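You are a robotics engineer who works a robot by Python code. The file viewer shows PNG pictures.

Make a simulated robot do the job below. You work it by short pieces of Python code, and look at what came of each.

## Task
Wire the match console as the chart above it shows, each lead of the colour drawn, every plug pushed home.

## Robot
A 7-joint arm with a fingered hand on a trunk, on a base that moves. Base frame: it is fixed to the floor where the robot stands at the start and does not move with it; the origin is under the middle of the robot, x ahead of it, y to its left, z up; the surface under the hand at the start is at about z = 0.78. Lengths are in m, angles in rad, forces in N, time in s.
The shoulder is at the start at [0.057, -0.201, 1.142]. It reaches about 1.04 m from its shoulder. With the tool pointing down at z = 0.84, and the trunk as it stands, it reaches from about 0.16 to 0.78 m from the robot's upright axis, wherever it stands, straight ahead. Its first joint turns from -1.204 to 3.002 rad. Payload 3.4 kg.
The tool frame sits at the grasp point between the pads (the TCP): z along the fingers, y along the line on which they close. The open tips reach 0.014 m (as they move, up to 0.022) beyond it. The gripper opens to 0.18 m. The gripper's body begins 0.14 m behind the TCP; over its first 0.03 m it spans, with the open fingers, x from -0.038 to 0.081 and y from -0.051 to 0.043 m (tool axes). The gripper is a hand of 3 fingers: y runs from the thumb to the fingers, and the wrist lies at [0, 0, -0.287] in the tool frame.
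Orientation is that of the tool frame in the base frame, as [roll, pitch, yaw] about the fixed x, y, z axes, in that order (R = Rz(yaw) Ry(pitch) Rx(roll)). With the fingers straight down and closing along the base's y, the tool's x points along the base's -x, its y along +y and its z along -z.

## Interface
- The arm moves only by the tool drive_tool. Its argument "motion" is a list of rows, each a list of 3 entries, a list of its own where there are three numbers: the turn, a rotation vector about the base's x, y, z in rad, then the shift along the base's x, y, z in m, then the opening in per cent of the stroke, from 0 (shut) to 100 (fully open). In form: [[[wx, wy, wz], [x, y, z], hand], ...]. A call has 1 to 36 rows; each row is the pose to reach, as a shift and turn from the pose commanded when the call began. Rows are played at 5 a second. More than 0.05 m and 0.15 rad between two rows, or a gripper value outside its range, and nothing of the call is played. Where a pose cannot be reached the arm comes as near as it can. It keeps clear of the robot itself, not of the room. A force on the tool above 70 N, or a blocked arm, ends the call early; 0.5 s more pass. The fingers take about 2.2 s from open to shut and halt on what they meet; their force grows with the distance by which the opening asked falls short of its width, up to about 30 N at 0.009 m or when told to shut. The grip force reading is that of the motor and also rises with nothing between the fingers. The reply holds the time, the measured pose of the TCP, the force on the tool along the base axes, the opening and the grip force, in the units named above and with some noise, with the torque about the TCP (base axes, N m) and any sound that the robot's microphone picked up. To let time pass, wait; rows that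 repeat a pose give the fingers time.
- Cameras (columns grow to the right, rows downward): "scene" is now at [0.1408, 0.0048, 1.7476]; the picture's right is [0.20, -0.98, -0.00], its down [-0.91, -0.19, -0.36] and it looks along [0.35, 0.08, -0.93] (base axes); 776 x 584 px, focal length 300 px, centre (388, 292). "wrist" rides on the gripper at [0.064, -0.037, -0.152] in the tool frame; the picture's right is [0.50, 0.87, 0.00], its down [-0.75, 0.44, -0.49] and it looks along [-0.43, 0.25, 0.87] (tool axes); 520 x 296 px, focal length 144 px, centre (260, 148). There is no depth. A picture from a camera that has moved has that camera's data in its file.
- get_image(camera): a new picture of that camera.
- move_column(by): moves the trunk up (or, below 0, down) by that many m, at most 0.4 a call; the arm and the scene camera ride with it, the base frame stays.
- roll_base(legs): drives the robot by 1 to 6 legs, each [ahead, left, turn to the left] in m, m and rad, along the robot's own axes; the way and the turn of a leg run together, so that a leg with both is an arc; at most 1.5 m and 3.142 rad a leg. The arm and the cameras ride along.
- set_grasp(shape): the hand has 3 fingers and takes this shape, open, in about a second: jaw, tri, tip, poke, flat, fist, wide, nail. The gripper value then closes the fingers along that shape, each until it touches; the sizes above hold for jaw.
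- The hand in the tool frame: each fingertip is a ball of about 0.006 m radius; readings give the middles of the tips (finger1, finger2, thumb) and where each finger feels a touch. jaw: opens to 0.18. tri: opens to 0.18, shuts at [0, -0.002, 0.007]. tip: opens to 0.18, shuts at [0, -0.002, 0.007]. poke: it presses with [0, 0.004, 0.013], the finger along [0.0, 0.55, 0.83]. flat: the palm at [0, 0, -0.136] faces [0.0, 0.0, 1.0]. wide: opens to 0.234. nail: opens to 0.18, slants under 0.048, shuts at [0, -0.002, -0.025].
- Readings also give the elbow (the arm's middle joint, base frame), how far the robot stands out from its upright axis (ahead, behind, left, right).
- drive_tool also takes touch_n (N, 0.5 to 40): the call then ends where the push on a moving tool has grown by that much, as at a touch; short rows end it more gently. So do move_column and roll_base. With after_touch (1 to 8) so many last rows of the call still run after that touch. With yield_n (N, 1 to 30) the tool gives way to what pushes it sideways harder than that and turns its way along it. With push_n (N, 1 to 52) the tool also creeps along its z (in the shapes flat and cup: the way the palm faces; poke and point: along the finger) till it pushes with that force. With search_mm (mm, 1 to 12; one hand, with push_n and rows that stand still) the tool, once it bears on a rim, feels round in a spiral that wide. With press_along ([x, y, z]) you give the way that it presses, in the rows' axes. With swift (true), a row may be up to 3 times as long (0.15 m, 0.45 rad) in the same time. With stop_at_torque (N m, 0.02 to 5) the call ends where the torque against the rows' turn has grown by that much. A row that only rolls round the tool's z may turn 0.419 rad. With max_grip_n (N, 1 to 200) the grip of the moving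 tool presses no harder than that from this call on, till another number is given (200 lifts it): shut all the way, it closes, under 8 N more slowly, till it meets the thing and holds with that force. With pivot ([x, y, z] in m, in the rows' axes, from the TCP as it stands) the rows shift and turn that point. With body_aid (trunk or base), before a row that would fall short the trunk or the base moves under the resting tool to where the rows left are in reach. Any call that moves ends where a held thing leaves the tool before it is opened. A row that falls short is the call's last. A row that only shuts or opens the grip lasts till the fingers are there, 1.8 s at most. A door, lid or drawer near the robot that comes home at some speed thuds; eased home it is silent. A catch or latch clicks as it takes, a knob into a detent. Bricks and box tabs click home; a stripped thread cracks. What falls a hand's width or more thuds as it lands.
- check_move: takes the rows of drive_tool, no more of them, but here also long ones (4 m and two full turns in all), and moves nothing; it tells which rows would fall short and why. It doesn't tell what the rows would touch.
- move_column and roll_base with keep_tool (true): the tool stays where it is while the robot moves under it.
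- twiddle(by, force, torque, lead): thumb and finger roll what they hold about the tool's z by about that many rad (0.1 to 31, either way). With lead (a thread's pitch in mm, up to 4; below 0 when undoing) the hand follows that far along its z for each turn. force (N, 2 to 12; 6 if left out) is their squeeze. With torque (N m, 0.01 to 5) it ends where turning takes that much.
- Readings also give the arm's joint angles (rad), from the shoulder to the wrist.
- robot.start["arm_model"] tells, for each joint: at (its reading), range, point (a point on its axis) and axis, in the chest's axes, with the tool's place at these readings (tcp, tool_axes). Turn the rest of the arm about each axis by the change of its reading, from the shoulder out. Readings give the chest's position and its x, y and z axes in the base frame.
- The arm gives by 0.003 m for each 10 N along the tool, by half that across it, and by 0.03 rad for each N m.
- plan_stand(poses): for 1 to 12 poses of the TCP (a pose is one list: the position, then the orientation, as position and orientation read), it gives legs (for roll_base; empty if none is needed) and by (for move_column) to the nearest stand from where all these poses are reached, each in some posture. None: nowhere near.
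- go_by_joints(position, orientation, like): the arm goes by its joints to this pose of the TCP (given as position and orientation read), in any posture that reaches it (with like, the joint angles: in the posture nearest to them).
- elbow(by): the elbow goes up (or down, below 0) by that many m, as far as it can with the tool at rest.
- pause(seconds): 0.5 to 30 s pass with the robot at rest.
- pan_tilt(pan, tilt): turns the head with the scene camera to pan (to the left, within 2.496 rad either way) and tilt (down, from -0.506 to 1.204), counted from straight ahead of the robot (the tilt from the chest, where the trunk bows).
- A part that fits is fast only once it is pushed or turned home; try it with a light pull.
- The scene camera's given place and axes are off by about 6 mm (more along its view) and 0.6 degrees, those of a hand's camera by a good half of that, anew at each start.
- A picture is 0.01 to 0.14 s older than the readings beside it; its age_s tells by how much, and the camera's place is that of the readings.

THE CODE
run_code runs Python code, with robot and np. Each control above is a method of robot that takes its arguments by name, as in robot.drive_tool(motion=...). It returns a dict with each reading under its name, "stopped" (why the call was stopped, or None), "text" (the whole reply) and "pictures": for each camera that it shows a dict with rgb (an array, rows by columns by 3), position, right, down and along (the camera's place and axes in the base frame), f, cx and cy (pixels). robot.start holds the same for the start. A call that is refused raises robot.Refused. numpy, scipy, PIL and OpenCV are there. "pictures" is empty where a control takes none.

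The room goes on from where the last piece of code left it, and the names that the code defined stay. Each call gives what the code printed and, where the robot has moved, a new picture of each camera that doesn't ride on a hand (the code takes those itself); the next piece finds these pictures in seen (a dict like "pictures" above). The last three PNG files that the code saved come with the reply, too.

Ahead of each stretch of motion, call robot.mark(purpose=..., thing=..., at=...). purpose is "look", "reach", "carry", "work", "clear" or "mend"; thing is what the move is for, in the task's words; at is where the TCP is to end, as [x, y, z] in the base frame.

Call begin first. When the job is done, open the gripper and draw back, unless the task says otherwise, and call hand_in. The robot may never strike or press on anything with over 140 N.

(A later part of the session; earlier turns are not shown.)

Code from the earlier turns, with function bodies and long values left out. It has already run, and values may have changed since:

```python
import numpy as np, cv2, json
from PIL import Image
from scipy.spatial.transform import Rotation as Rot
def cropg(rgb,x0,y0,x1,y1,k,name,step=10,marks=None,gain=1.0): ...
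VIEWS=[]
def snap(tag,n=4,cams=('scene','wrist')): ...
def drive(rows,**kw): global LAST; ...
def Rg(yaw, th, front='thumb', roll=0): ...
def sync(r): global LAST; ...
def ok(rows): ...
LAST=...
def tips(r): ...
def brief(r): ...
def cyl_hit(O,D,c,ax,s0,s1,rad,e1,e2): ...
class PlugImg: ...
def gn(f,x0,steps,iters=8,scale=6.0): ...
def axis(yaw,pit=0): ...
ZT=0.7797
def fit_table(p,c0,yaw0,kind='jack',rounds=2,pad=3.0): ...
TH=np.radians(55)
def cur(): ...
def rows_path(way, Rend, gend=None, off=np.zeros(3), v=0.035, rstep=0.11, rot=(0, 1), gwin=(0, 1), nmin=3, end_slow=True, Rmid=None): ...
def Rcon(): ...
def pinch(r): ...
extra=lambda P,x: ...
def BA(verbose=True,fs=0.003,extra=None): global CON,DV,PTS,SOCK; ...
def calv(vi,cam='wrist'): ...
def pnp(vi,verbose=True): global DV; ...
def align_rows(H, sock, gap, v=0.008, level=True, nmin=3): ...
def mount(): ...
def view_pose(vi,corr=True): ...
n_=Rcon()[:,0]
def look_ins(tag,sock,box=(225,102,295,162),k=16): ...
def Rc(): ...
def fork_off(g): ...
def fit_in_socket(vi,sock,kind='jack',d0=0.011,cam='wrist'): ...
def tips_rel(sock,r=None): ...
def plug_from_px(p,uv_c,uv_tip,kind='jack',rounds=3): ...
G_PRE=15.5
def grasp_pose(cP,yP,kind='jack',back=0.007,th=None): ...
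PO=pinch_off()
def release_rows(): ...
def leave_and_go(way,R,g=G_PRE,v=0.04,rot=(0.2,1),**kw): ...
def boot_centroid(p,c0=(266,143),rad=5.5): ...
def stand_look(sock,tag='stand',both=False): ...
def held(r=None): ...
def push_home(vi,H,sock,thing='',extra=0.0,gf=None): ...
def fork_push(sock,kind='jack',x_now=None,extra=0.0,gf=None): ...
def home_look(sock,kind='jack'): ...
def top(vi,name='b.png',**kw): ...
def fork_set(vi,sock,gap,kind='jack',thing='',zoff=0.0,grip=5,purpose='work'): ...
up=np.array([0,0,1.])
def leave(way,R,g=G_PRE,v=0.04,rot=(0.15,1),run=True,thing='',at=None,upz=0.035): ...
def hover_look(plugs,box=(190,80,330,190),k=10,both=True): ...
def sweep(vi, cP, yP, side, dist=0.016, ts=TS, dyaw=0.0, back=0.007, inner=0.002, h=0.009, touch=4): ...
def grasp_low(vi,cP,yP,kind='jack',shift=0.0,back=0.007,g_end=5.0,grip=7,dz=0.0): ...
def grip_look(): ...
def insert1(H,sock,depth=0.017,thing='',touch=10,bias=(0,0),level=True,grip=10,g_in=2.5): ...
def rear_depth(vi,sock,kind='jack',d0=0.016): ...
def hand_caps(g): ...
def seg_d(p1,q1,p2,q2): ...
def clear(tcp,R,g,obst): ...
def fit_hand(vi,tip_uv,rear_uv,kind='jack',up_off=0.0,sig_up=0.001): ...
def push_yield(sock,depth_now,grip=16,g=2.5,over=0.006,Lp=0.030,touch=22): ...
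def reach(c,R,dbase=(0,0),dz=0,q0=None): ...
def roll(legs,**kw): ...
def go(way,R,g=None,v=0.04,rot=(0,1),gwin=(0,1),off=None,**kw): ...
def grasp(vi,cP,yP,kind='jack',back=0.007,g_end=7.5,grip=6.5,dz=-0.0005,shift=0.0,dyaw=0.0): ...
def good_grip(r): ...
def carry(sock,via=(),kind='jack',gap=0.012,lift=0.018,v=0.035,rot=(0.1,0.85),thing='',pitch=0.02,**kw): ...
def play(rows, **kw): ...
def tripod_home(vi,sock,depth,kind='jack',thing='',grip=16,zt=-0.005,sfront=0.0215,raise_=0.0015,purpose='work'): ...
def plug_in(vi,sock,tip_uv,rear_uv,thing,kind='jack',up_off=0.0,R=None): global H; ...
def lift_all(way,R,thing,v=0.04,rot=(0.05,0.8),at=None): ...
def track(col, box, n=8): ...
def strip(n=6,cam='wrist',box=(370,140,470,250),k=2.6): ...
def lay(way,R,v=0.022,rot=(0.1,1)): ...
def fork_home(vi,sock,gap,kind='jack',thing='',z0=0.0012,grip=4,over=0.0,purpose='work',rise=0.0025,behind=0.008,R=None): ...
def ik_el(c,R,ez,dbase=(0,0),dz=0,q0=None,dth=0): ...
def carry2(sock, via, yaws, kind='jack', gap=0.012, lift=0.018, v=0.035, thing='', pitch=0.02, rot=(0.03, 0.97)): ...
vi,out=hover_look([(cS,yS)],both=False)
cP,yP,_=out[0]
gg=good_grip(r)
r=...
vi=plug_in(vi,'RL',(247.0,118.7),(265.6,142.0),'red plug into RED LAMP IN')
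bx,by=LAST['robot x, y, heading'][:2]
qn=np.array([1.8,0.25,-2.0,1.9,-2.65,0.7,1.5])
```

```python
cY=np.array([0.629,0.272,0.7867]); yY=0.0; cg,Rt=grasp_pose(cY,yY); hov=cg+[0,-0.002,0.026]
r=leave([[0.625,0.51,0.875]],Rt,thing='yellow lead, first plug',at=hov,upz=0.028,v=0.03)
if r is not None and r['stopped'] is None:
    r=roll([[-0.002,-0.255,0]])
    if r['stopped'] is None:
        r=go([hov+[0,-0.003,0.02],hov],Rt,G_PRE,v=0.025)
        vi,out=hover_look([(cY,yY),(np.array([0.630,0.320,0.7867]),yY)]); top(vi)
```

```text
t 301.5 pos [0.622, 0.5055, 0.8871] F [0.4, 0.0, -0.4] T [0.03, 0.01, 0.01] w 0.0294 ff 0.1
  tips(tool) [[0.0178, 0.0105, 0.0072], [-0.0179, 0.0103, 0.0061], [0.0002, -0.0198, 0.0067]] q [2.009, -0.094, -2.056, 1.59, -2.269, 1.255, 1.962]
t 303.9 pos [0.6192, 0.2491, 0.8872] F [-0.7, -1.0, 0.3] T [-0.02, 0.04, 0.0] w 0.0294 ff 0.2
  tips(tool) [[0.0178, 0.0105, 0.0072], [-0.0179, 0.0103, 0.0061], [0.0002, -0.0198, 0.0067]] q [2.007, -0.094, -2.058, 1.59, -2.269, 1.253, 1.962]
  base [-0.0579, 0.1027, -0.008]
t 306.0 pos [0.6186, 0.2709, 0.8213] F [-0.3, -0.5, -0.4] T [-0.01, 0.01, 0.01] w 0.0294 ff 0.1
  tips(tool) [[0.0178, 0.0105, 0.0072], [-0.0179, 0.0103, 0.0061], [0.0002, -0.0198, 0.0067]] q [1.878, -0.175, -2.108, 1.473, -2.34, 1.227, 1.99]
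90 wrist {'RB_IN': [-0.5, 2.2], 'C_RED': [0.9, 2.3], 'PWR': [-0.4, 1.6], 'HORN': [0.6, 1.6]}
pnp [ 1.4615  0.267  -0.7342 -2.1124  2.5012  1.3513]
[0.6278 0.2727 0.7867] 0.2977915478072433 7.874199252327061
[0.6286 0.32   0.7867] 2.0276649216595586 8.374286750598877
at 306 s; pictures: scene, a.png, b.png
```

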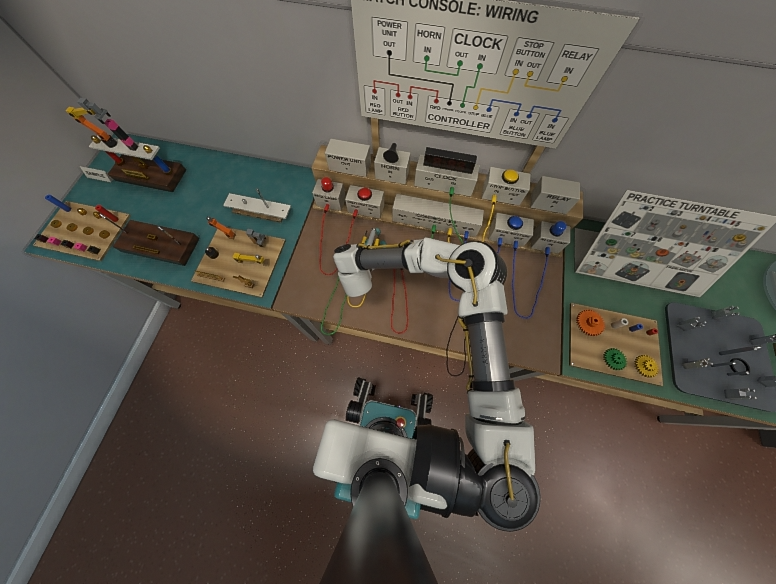

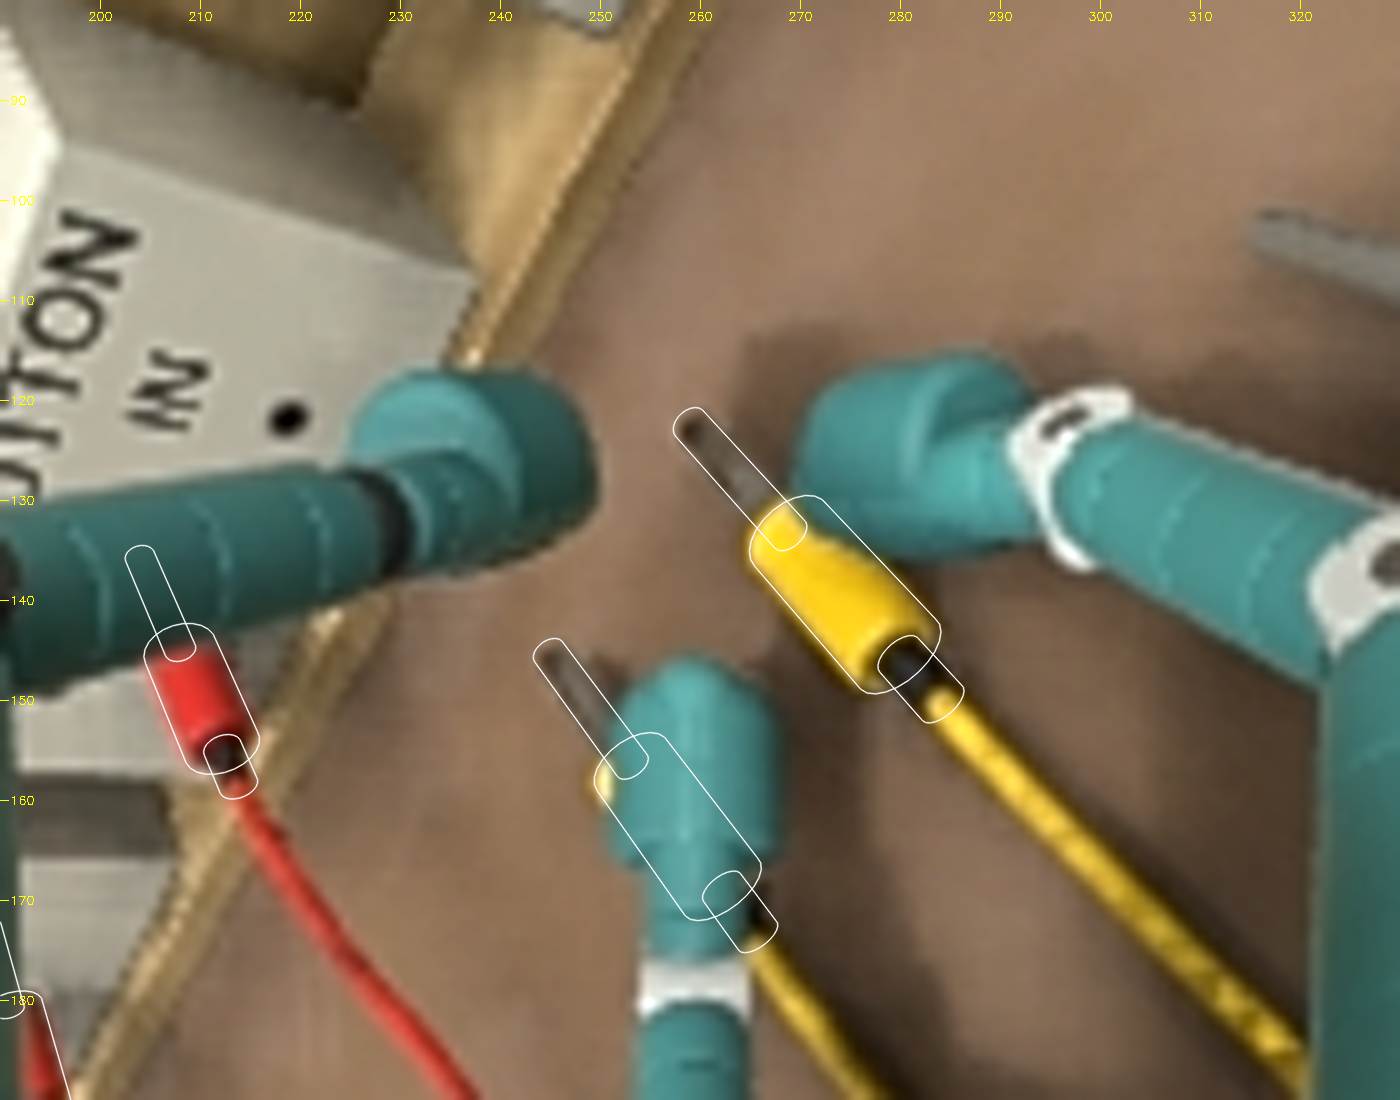

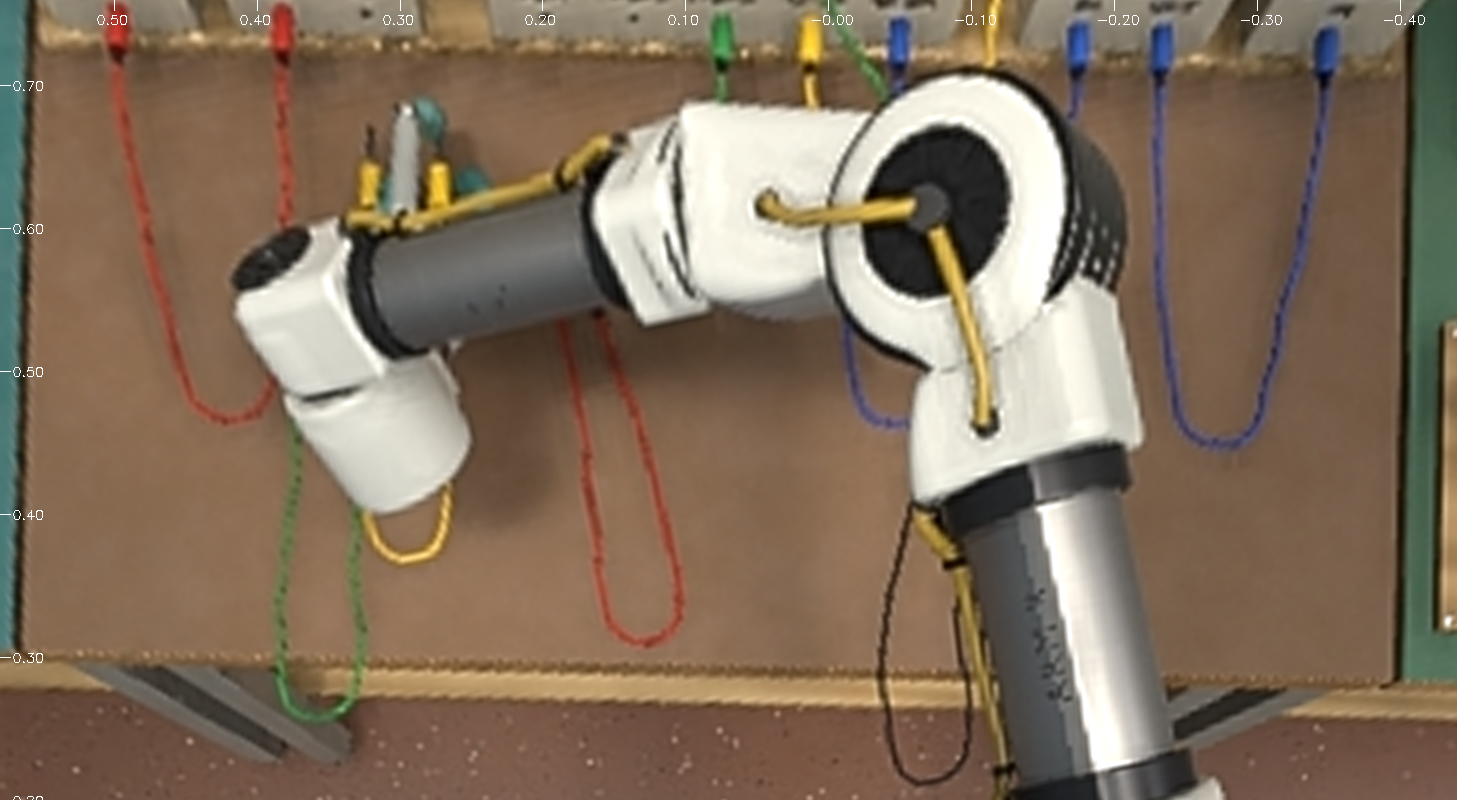

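```python
cP,yP,_=out[0]
r=grasp(vi,cP,yP,g_end=6.8,grip=6.2,shift=-0.008); gg=good_grip(r); print(gg)
if gg:
    r=lift_all([[0.575,0.275,0.95],[0.535,0.29,1.16],[0.585,0.30,1.31],[0.60,0.30,1.42]],Rg(0,1.15),'yellow lead to RELAY IN',v=0.038)
    v=snap('hang',1); vi=len(VIEWS)-1
    Image.fromarray(np.clip(v['wrist']['f32']*1.3,0,255).astype(np.uint8)).resize((1300,740),Image.BICUBIC).save('a.png')
else: grip_look()
```

```text
t 308.3 pos [0.6191, 0.2631, 0.7975] F [0.6, 0.4, 1.0] T [0.0, -0.01, -0.01] w 0.0175 ff 6.1
  tips(tool) [[0.0103, 0.0046, 0.0056], [-0.0114, 0.0036, 0.0062], [-0.0005, -0.0092, 0.0049]] q [1.833, -0.171, -2.135, 1.468, -2.388, 1.222, 2.019]
  > mean force: [0.15, -0.39, 0.26]
  > touch: [[0.0069, 0.0036, 0.0065], [-0.0067, 0.0042, 0.0065], -]
 tips z [10.8 11.3 22.5]
  span 0.0217 contact below tip centre 0.0002
True
rows 20
t 313.3 pos [0.5975, 0.2993, 1.426] F [0.2, 0.0, -0.4] T [0.03, -0.02, -0.06] w 0.0174 ff 5.8
  tips(tool) [[0.0103, 0.0046, 0.0056], [-0.0114, 0.0036, 0.0062], [-0.0005, -0.0092, 0.0049]] q [2.567, -0.103, -1.555, 0.99, -1.813, 1.454, 1.103]
  > touch: [[0.0064, 0.003, 0.0061], [-0.0069, 0.0045, 0.0063], [-0.0005, -0.0052, 0.009]]
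at 314 s; pictures: scene, a.png
```

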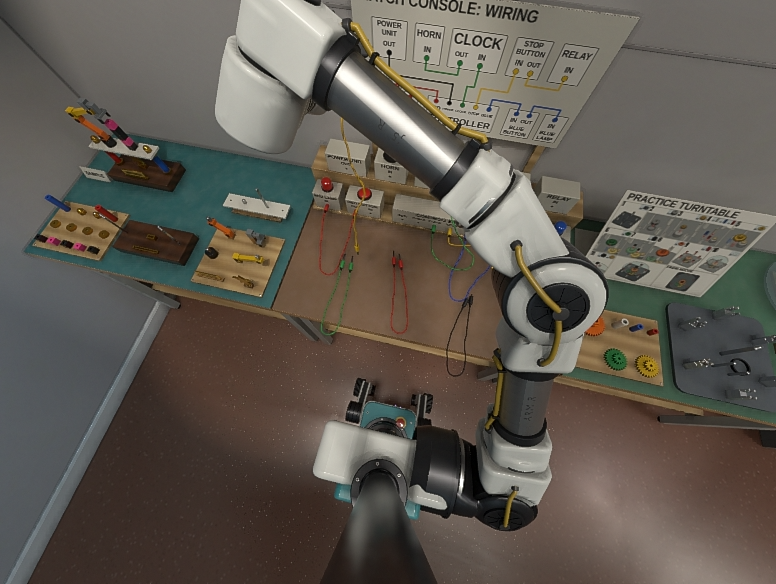

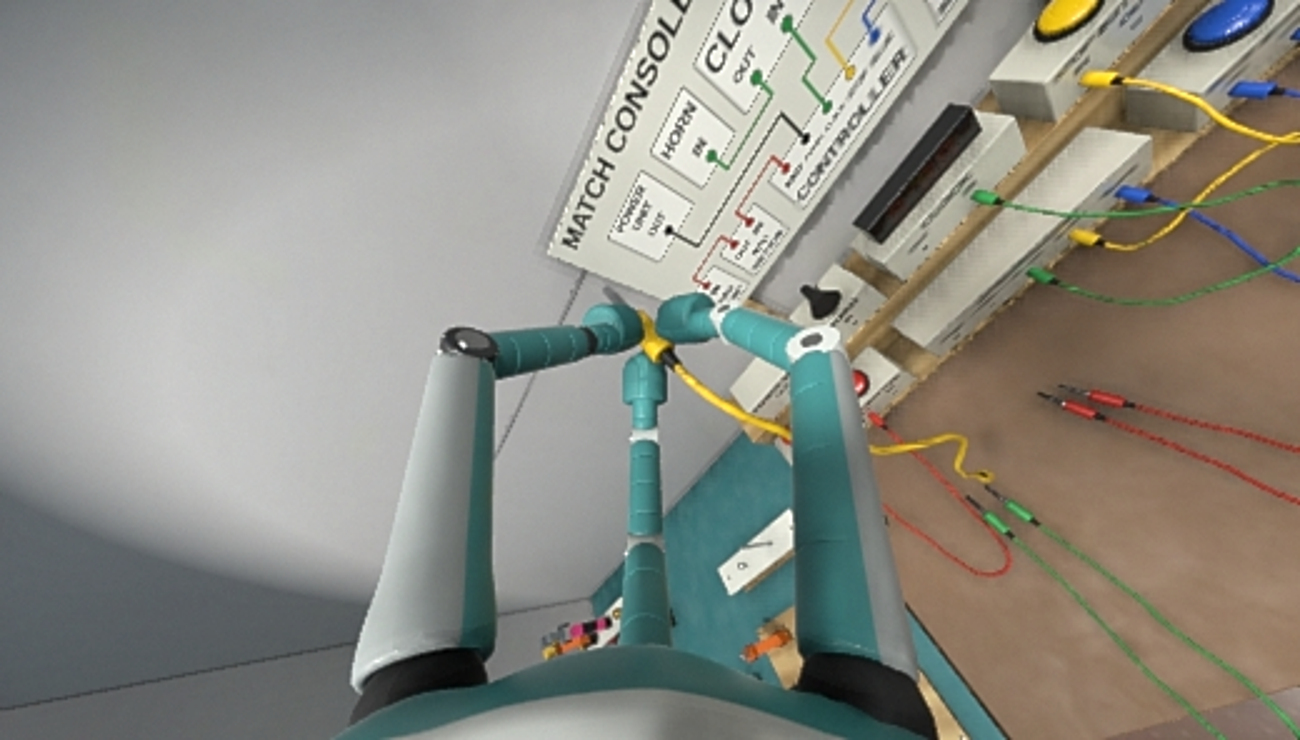

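```python
print(reach(SOCK['RELAY']-n_*0.03,Rg(CON[0],TH),(0,-0.225)),reach(SOCK['RELAY']-n_*0.07,Rg(CON[0],TH),(0,-0.225)))
r=roll([[0.008,-0.225,0]])
ims=strip(7,box=(340,130,470,250),k=1.7)
```

```text
([1.73, 0.73, -1.6, 1.59, -2.37, 1.01, 1.12], np.float64(0.0), 'margin', np.float64(0.5), 'elbow', [0.3, -0.55, 1.17]) ([1.72, 0.79, -1.58, 1.74, -2.4, 1.09, 1.19], np.float64(0.0), 'margin', np.float64(0.46), 'elbow', [0.29, -0.57, 1.16])
t 318.7 pos [0.6025, 0.0713, 1.4269] F [0.9, -0.1, -1.0] T [0.01, 0.0, -0.01] w 0.0174 ff 6.3
  tips(tool) [[0.0103, 0.0046, 0.0056], [-0.0119, 0.0035, 0.0066], [-0.0005, -0.0092, 0.0049]] q [2.569, -0.101, -1.553, 0.993, -1.813, 1.454, 1.107]
  > touch: [[0.0069, 0.0043, 0.0065], [-0.0077, 0.0039, 0.0063], [0.0004, -0.0056, 0.0092]]
  base [-0.0517, -0.1261, -0.009]
at 320 s; pictures: scene, a.png
```

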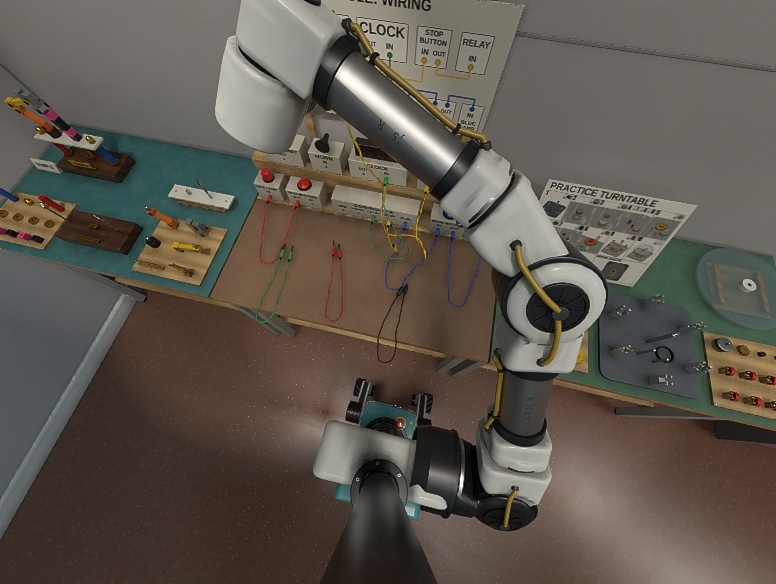

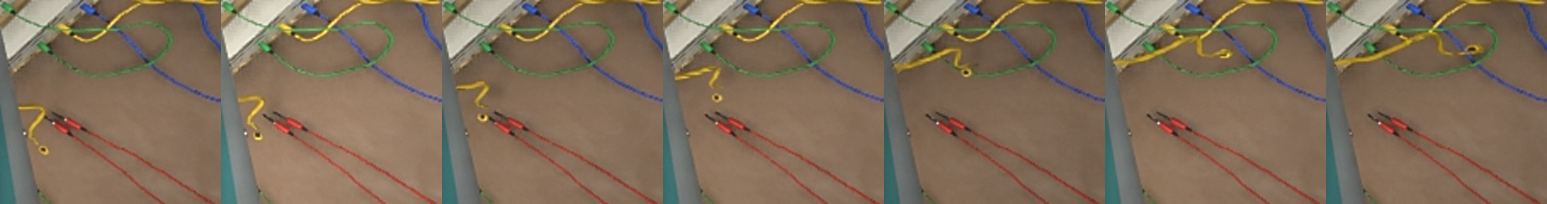

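```python
r=robot.pause(seconds=15); sync(r); brief(r)
ims=strip(9,box=(340,130,470,250),k=1.3)
```

```text
t 337.2 pos [0.6029, 0.073, 1.4258] F [0.0, -1.6, -1.5] T [-0.04, 0.0, 0.04] w 0.018 ff 5.8
  tips(tool) [[0.0103, 0.0046, 0.0056], [-0.0112, 0.004, 0.0059], [-0.0005, -0.0092, 0.0049]] q [2.567, -0.101, -1.553, 0.991, -1.813, 1.454, 1.105]
  > mean force: [0.01, 0.08, -0.27]
  > touch: [[0.0076, 0.0041, 0.0055], [-0.0078, 0.0041, 0.0065], [0.0008, -0.006, 0.0091]]
at 338 s; pictures: scene, a.png
```

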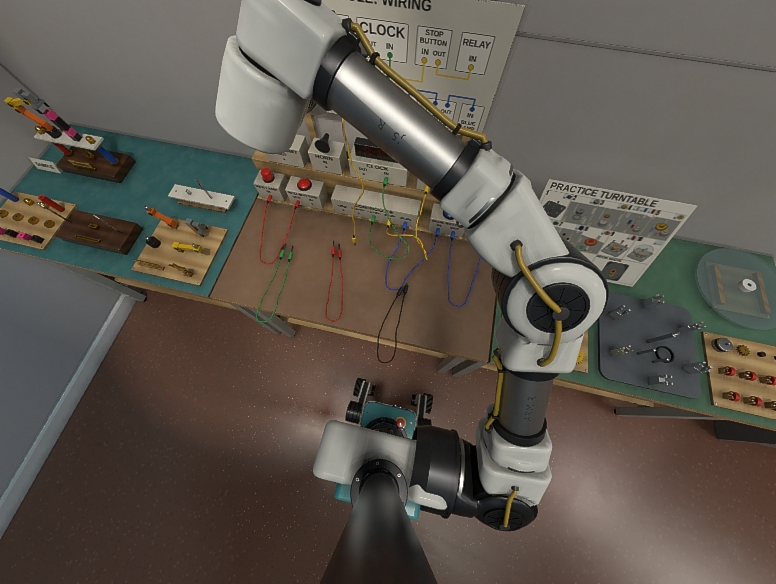

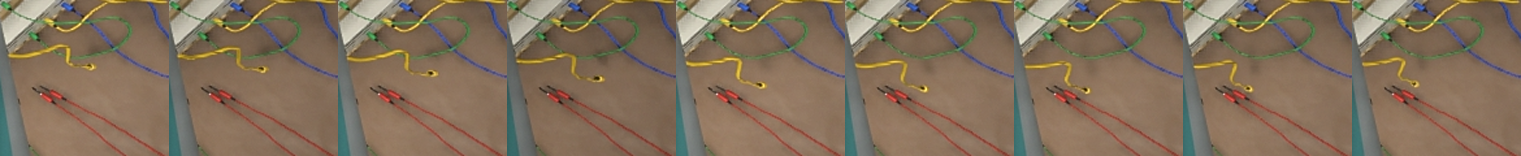

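```python
r=robot.pause(seconds=5); sync(r)
robot.mark(purpose='carry',thing='yellow lead to RELAY IN',at=[0.51,-0.04,1.178])
r=lay([[0.598,0.082,1.385],[0.592,0.082,1.35],[0.555,0.035,1.285],[0.51,-0.035,1.17]],Rg(-0.05,TH),v=0.021)
v=snap('lay',3); vi=len(VIEWS)-1; pnp(vi); top(vi)
Image.fromarray(np.clip(v['wrist']['f32']*1.3,0,255).astype(np.uint8)).resize((1300,740),Image.BICUBIC).save('a.png')
```

```text
rows 17
t 350.3 pos [0.5067, -0.0341, 1.178] F [-0.5, -0.2, 0.5] T [0.0, 0.02, 0.01] w 0.0149 ff 6.1
  tips(tool) [[0.0094, 0.0023, 0.0066], [-0.0093, 0.0027, 0.0065], [-0.0001, -0.0073, 0.0041]] q [2.438, 0.188, -1.651, 1.834, -1.794, 1.55, 1.684]
  > touch: [[0.0059, 0.0048, 0.0101], [-0.006, 0.0042, 0.0091], [-0.0019, -0.007, 0.0107]]
92 wrist {'ST_OUT': [-0.1, 1.0]}
pnp [ 0.1526  0.1198  0.0445 -0.6077  0.6112  0.4393]
at 350 s; pictures: scene, b.png, a.png
```

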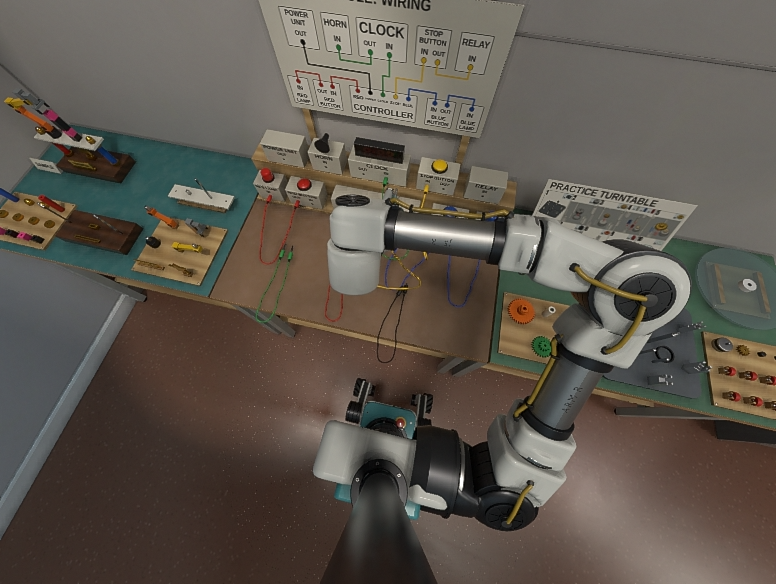

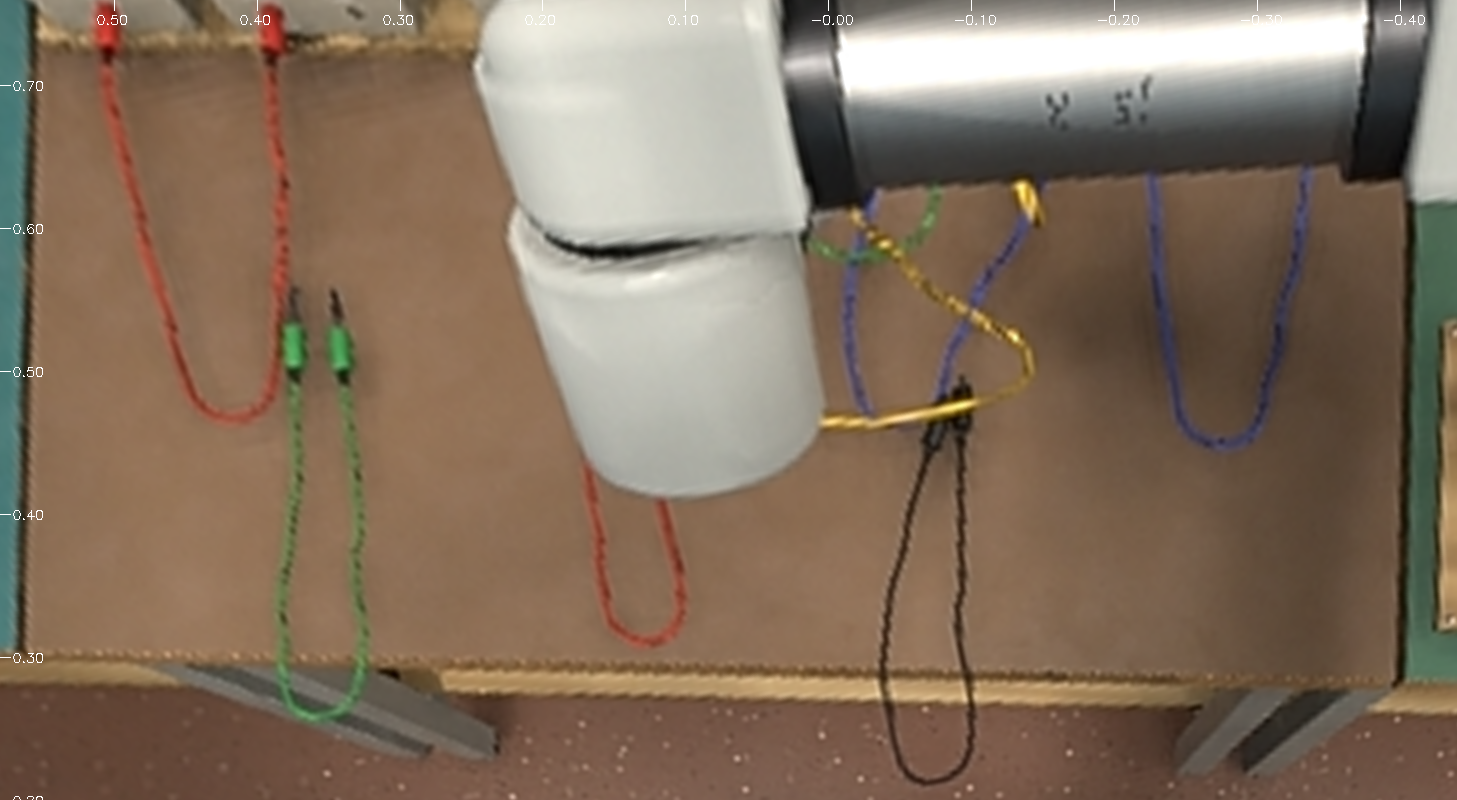

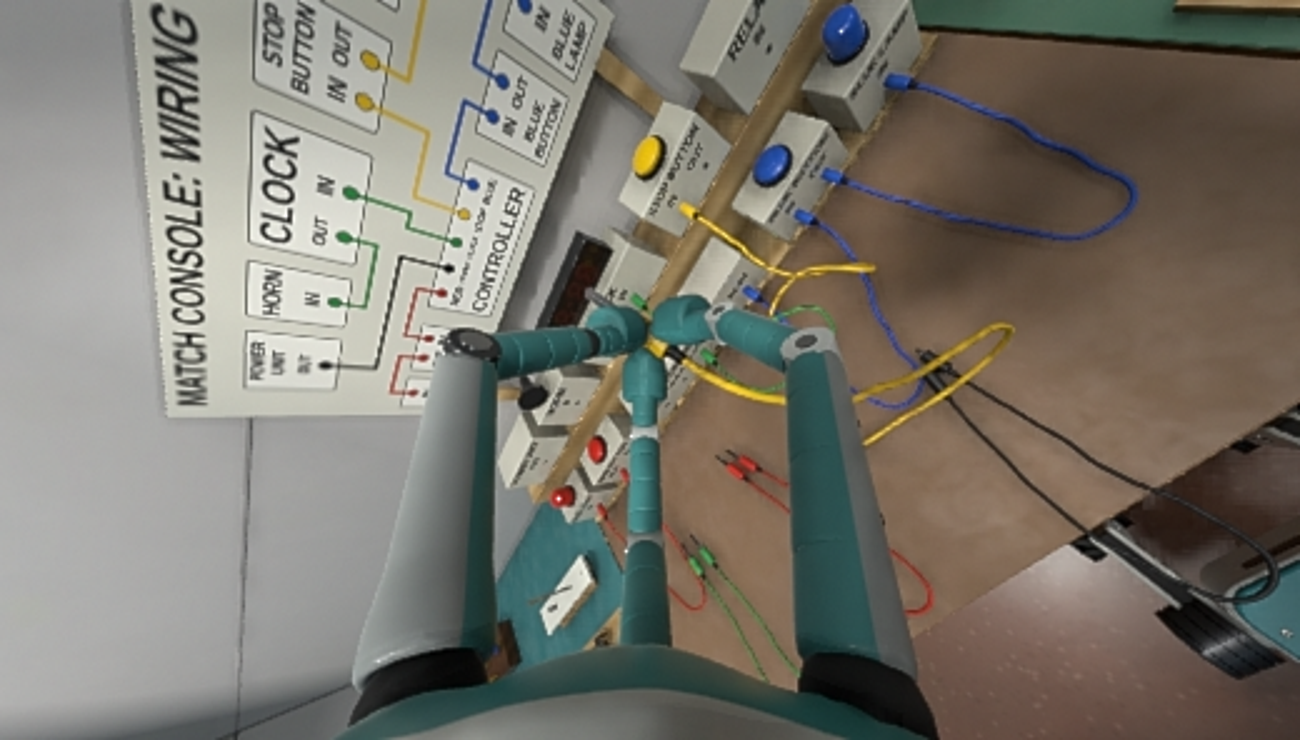

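```python
v=snap('grip',4,cams=('wrist',)); cropg(v['wrist']['rgb'],225,100,295,160,16,'a.png',gain=1.5)
print(good_grip(LAST))
cropg(v['wrist']['rgb'],290,110,420,210,9,'b.png',gain=1.5)
```

```text
span 0.0187 contact below tip centre 0.0034
False
at 350 s; pictures: a.png, b.png
```

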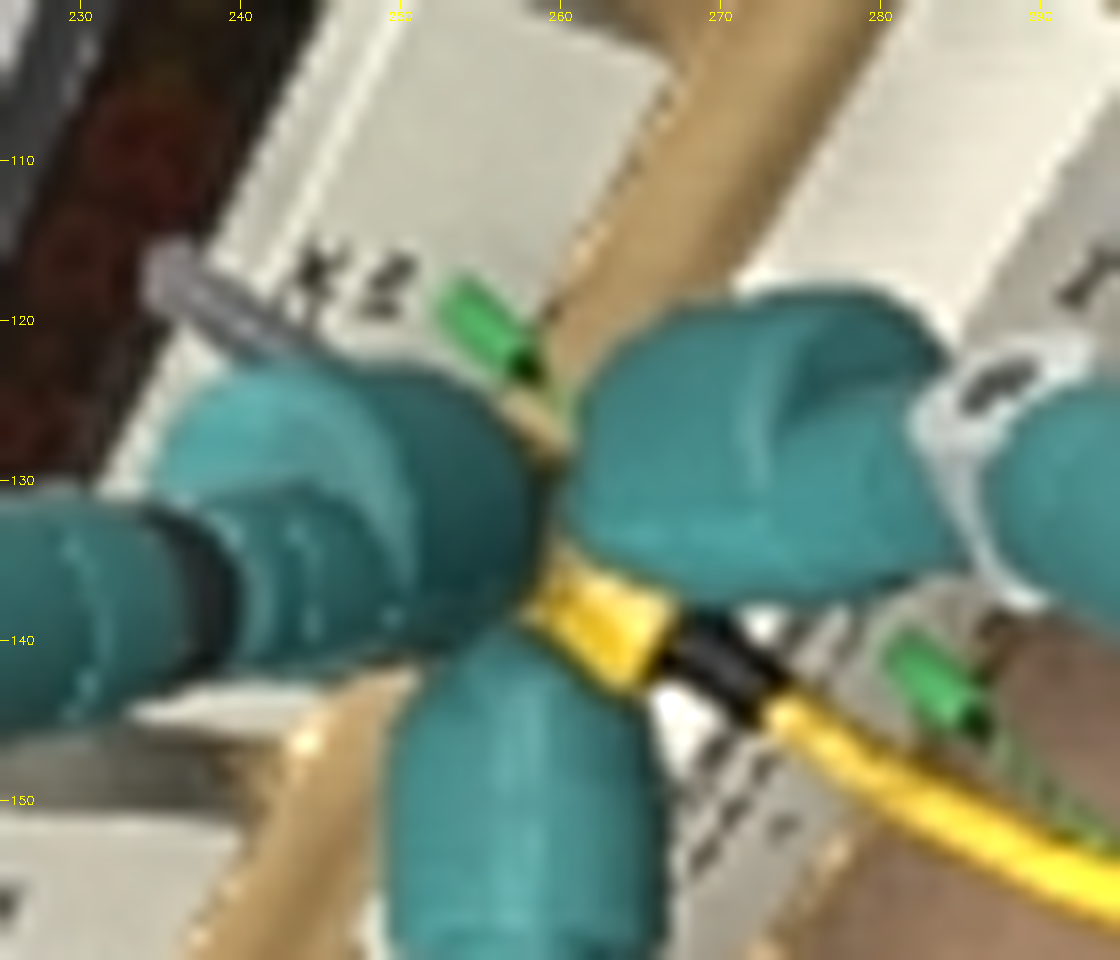

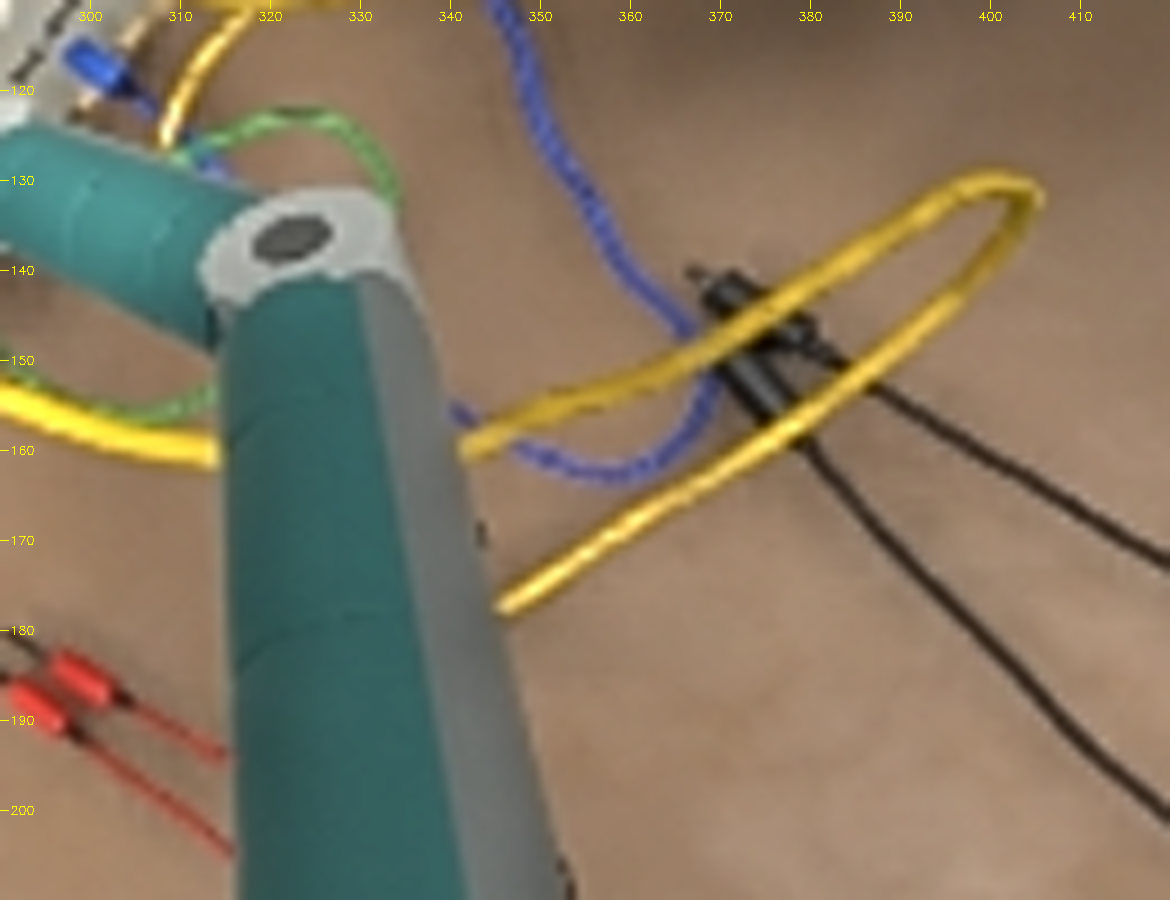

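```python
Rt=Rg(-0.03,TH); off=np.array([0,0.0025,0.0065]); goal=np.array([0.55,-0.178,ZT+0.0165])
rows=rows_path([[0.53,-0.115,0.99],[0.548,-0.172,0.84],goal],Rt,off=off,v=0.043); w,d,g=rows[-1]
rows+=[[w,d-up*0.0015,g],[w,d-up*0.003,11],[w,d-up*0.0045,G_PRE]]
if ok(rows):
    robot.mark(purpose='mend',thing='yellow lead, plug slipping in the fingers',at=list(map(float,goal-Rt@off)))
    r=drive(rows); brief(r); print(' tips z',np.round((tips(r)[:,2]-ZT)*1000,1))
    vi,out=hover_look([(goal+[0.007,0,0],0.0)]); top(vi)
```

```text
t 354.0 pos [0.5455, -0.1763, 0.7974] F [0.3, 0.3, 5.2] T [0.0, 0.02, 0.01] w 0.028 ff 0.0
  tips(tool) [[0.0171, 0.0093, 0.0065], [-0.0166, 0.0088, 0.0071], [0.0008, -0.0204, 0.0069]] q [1.876, 0.328, -2.203, 2.124, -2.663, 1.412, 2.171]
  > touch: [[0.024, 0.0162, 0.0071], [-0.0238, 0.0169, 0.0076], -]
 tips z [ 6.3  6.5 30.5]
94 wrist {'ST_OUT': [0.8, 0.0]}
pnp [ 0.1311 -0.3206 -0.0839  0.7799  0.087   0.8873]
[ 0.5595 -0.1748  0.7867] 2.141979735559042 10.626557473495133
at 354 s; pictures: scene, a.png, b.png
```

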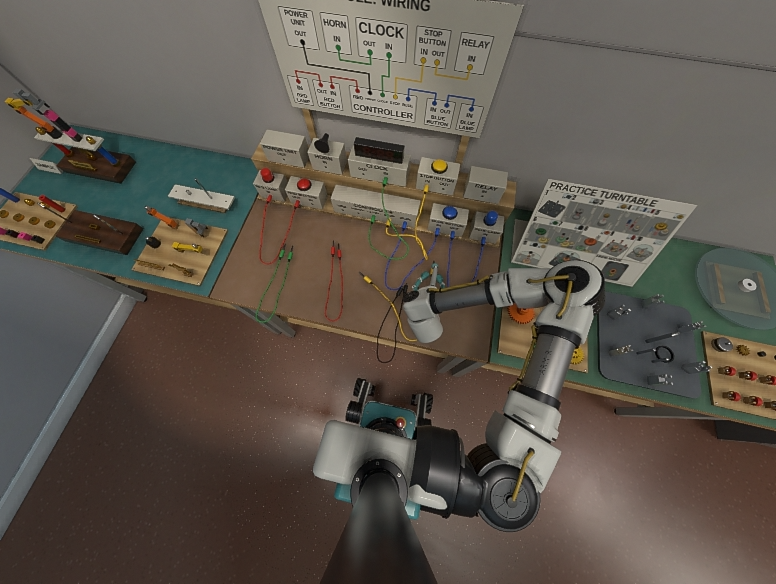

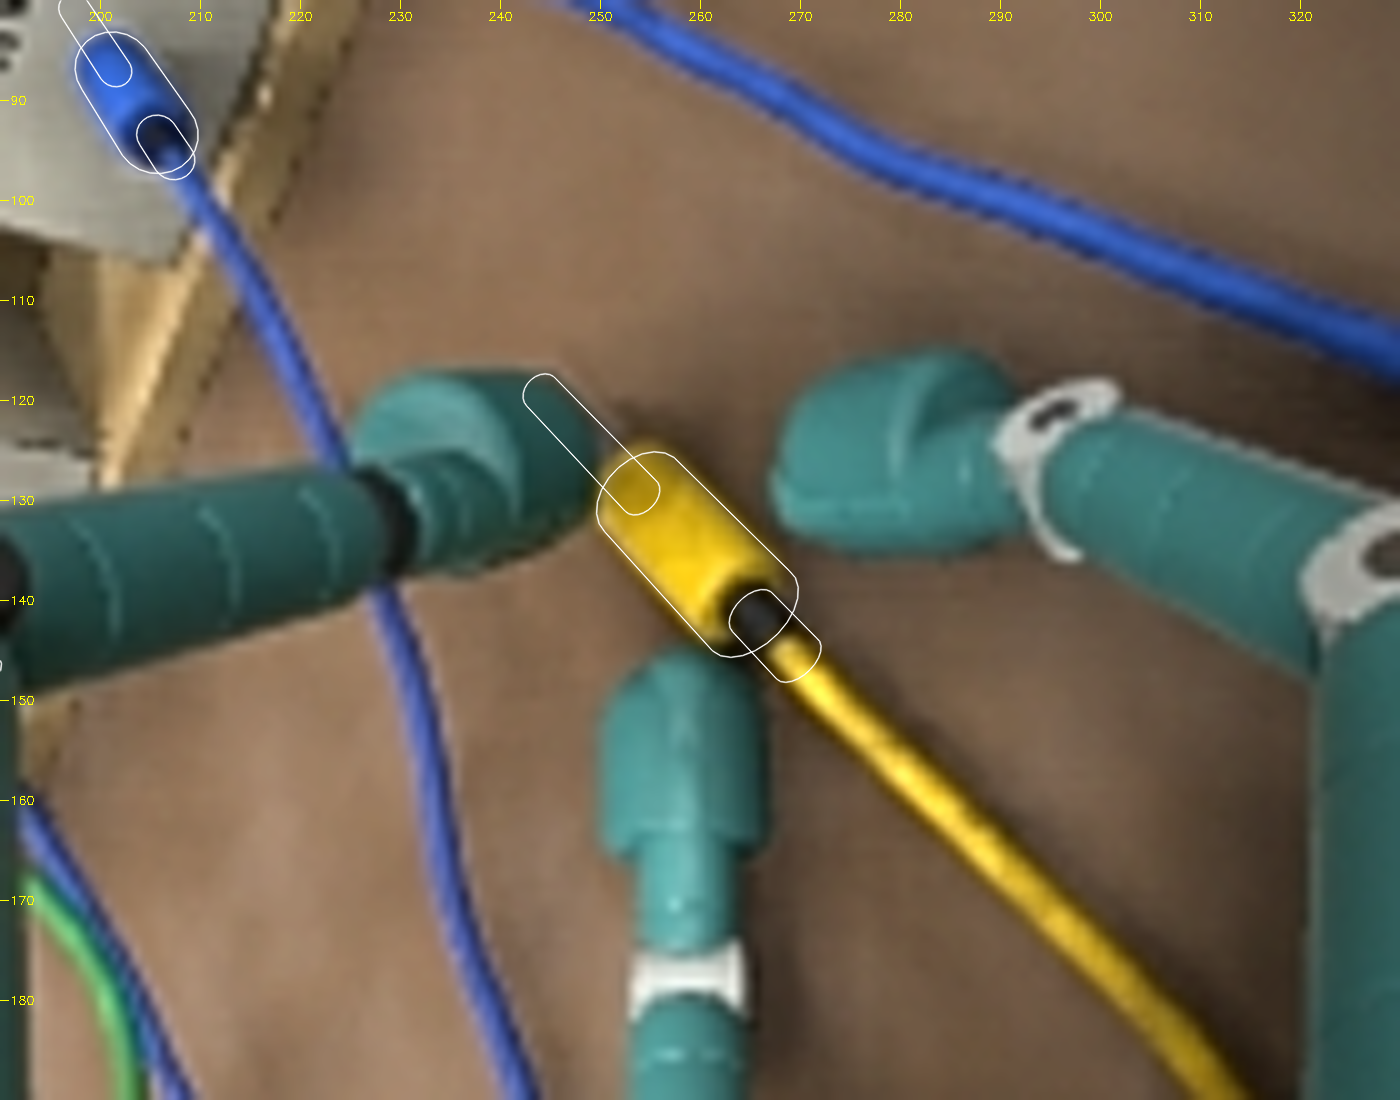

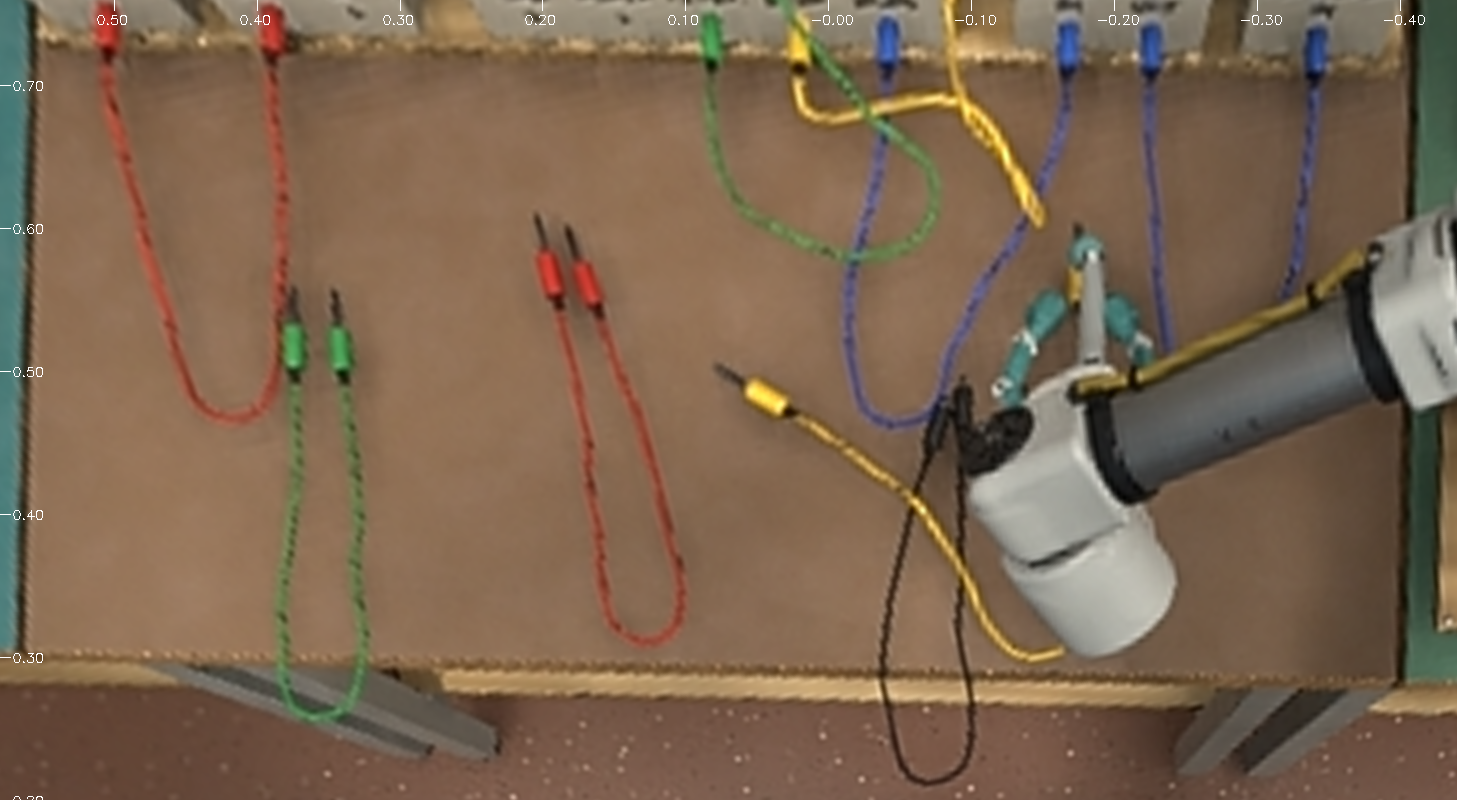

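```python
cP,yP,_=out[0]; cP=cP+axis(yP)*0.001
c,Rt=grasp_pose(cP,yP); pt,Rv=view_pose(vi); w=Rot.from_matrix(Rt@Rv.T).as_rotvec(); d=(c-Rt@PO)-pt+up*(0.0013-0.0005); print(d,w)
rows=[[w*0.5,d*[.5,.5,1]+up*0.003,G_PRE],[w,d+up*0.002,12.5],[w,d,10.0],[w,d,6.8],[w,d,6.8]]
robot.mark(purpose='mend',thing='yellow lead, first plug',at=list(map(float,c-Rt@PO)))
r=drive(rows,max_grip_n=6.2); brief(r); print(' tips z',np.round((tips(r)[:,2]-ZT)*1000,1)); gg=good_grip(r); print(gg); grip_look()
```

```text
[0.0055 0.0014 0.0008] [-0.0044  0.0014  0.0655]
t 356.3 pos [0.551, -0.1769, 0.7963] F [0.5, 0.4, 0.5] T [0.02, 0.0, 0.0] w 0.0175 ff 6.3
  tips(tool) [[0.0108, 0.0047, 0.0065], [-0.0116, 0.0032, 0.0065], [0.0003, -0.0083, 0.0053]] q [1.901, 0.347, -2.236, 2.133, -2.7, 1.342, 2.147]
  > mean force: [0.01, 0.51, -0.1]
  > touch: [[0.0066, 0.0043, 0.0059], [-0.0065, 0.0033, 0.0055], [-0.0001, -0.003, 0.0079]]
 tips z [ 9.1 10.2 20.4]
  span 0.0224 contact below tip centre -0.0006
True
at 356 s; pictures: scene, b.png
```

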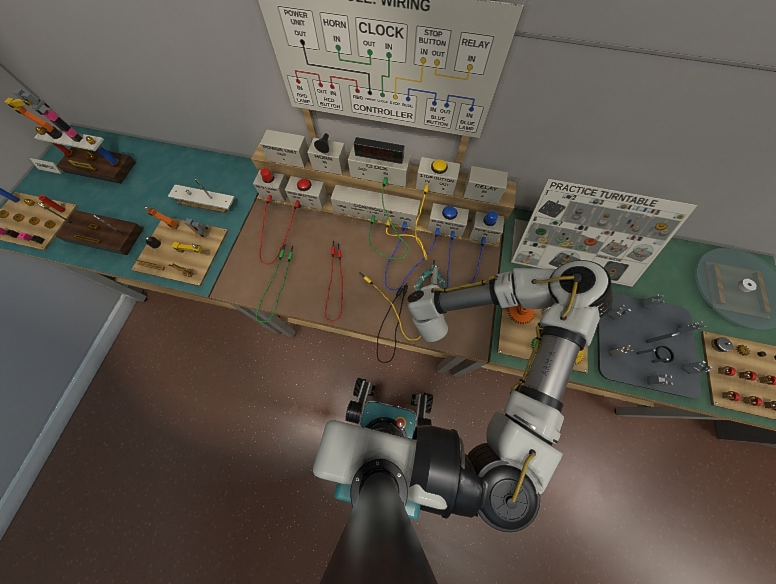

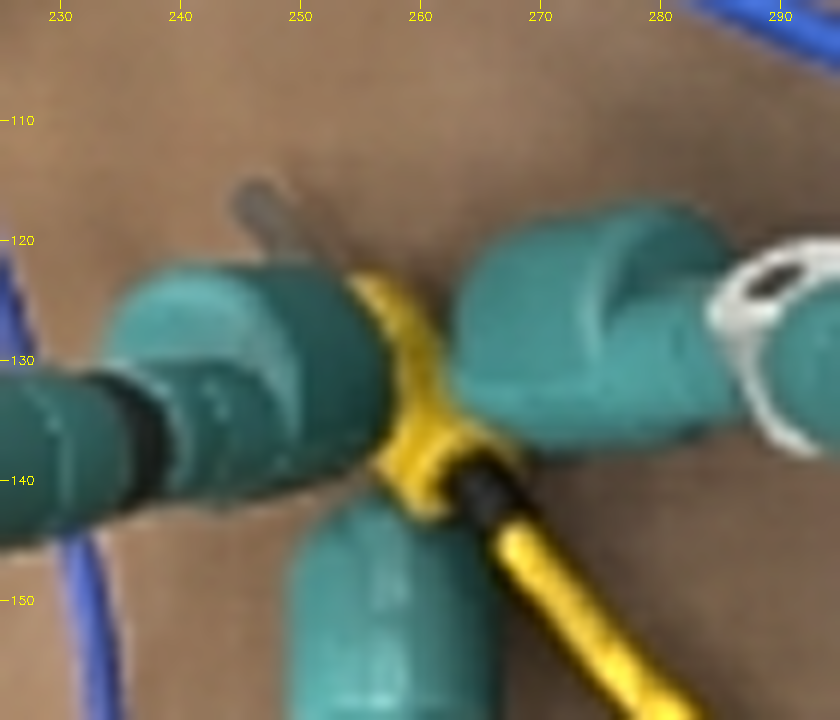

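```python
r=carry('RELAY',via=[[0.555,-0.183,0.92],[0.60,-0.225,1.0],[0.675,-0.275,0.97]],thing='yellow lead to RELAY IN',lift=0.025,v=0.035)
if r is not None and held(r): good_grip(r); vi=stand_look('RELAY',both=True); top(vi)
```

```text
rows 14
t 359.5 pos [0.7268, -0.2847, 0.9495] F [0.1, -0.8, 0.5] T [0.0, 0.0, 0.01] w 0.0183 ff 6.6
  tips(tool) [[0.0111, 0.0044, 0.0047], [-0.0113, 0.0049, 0.0063], [0.0003, -0.0083, 0.0053]] q [2.135, 0.632, -2.157, 1.745, -2.328, 0.881, 1.546]
  > touch: [[0.007, 0.0037, 0.0048], [-0.0074, 0.0051, 0.0064], [0.0001, -0.0034, 0.0084]]
  span 0.0224 contact below tip centre -0.0001
96 wrist {'ST_OUT': [0.7, 0.8]}
pnp [ 0.4923 -0.2304  0.203   0.654   1.3819 -0.0135]
at 360 s; pictures: scene, a.png, b.png
```

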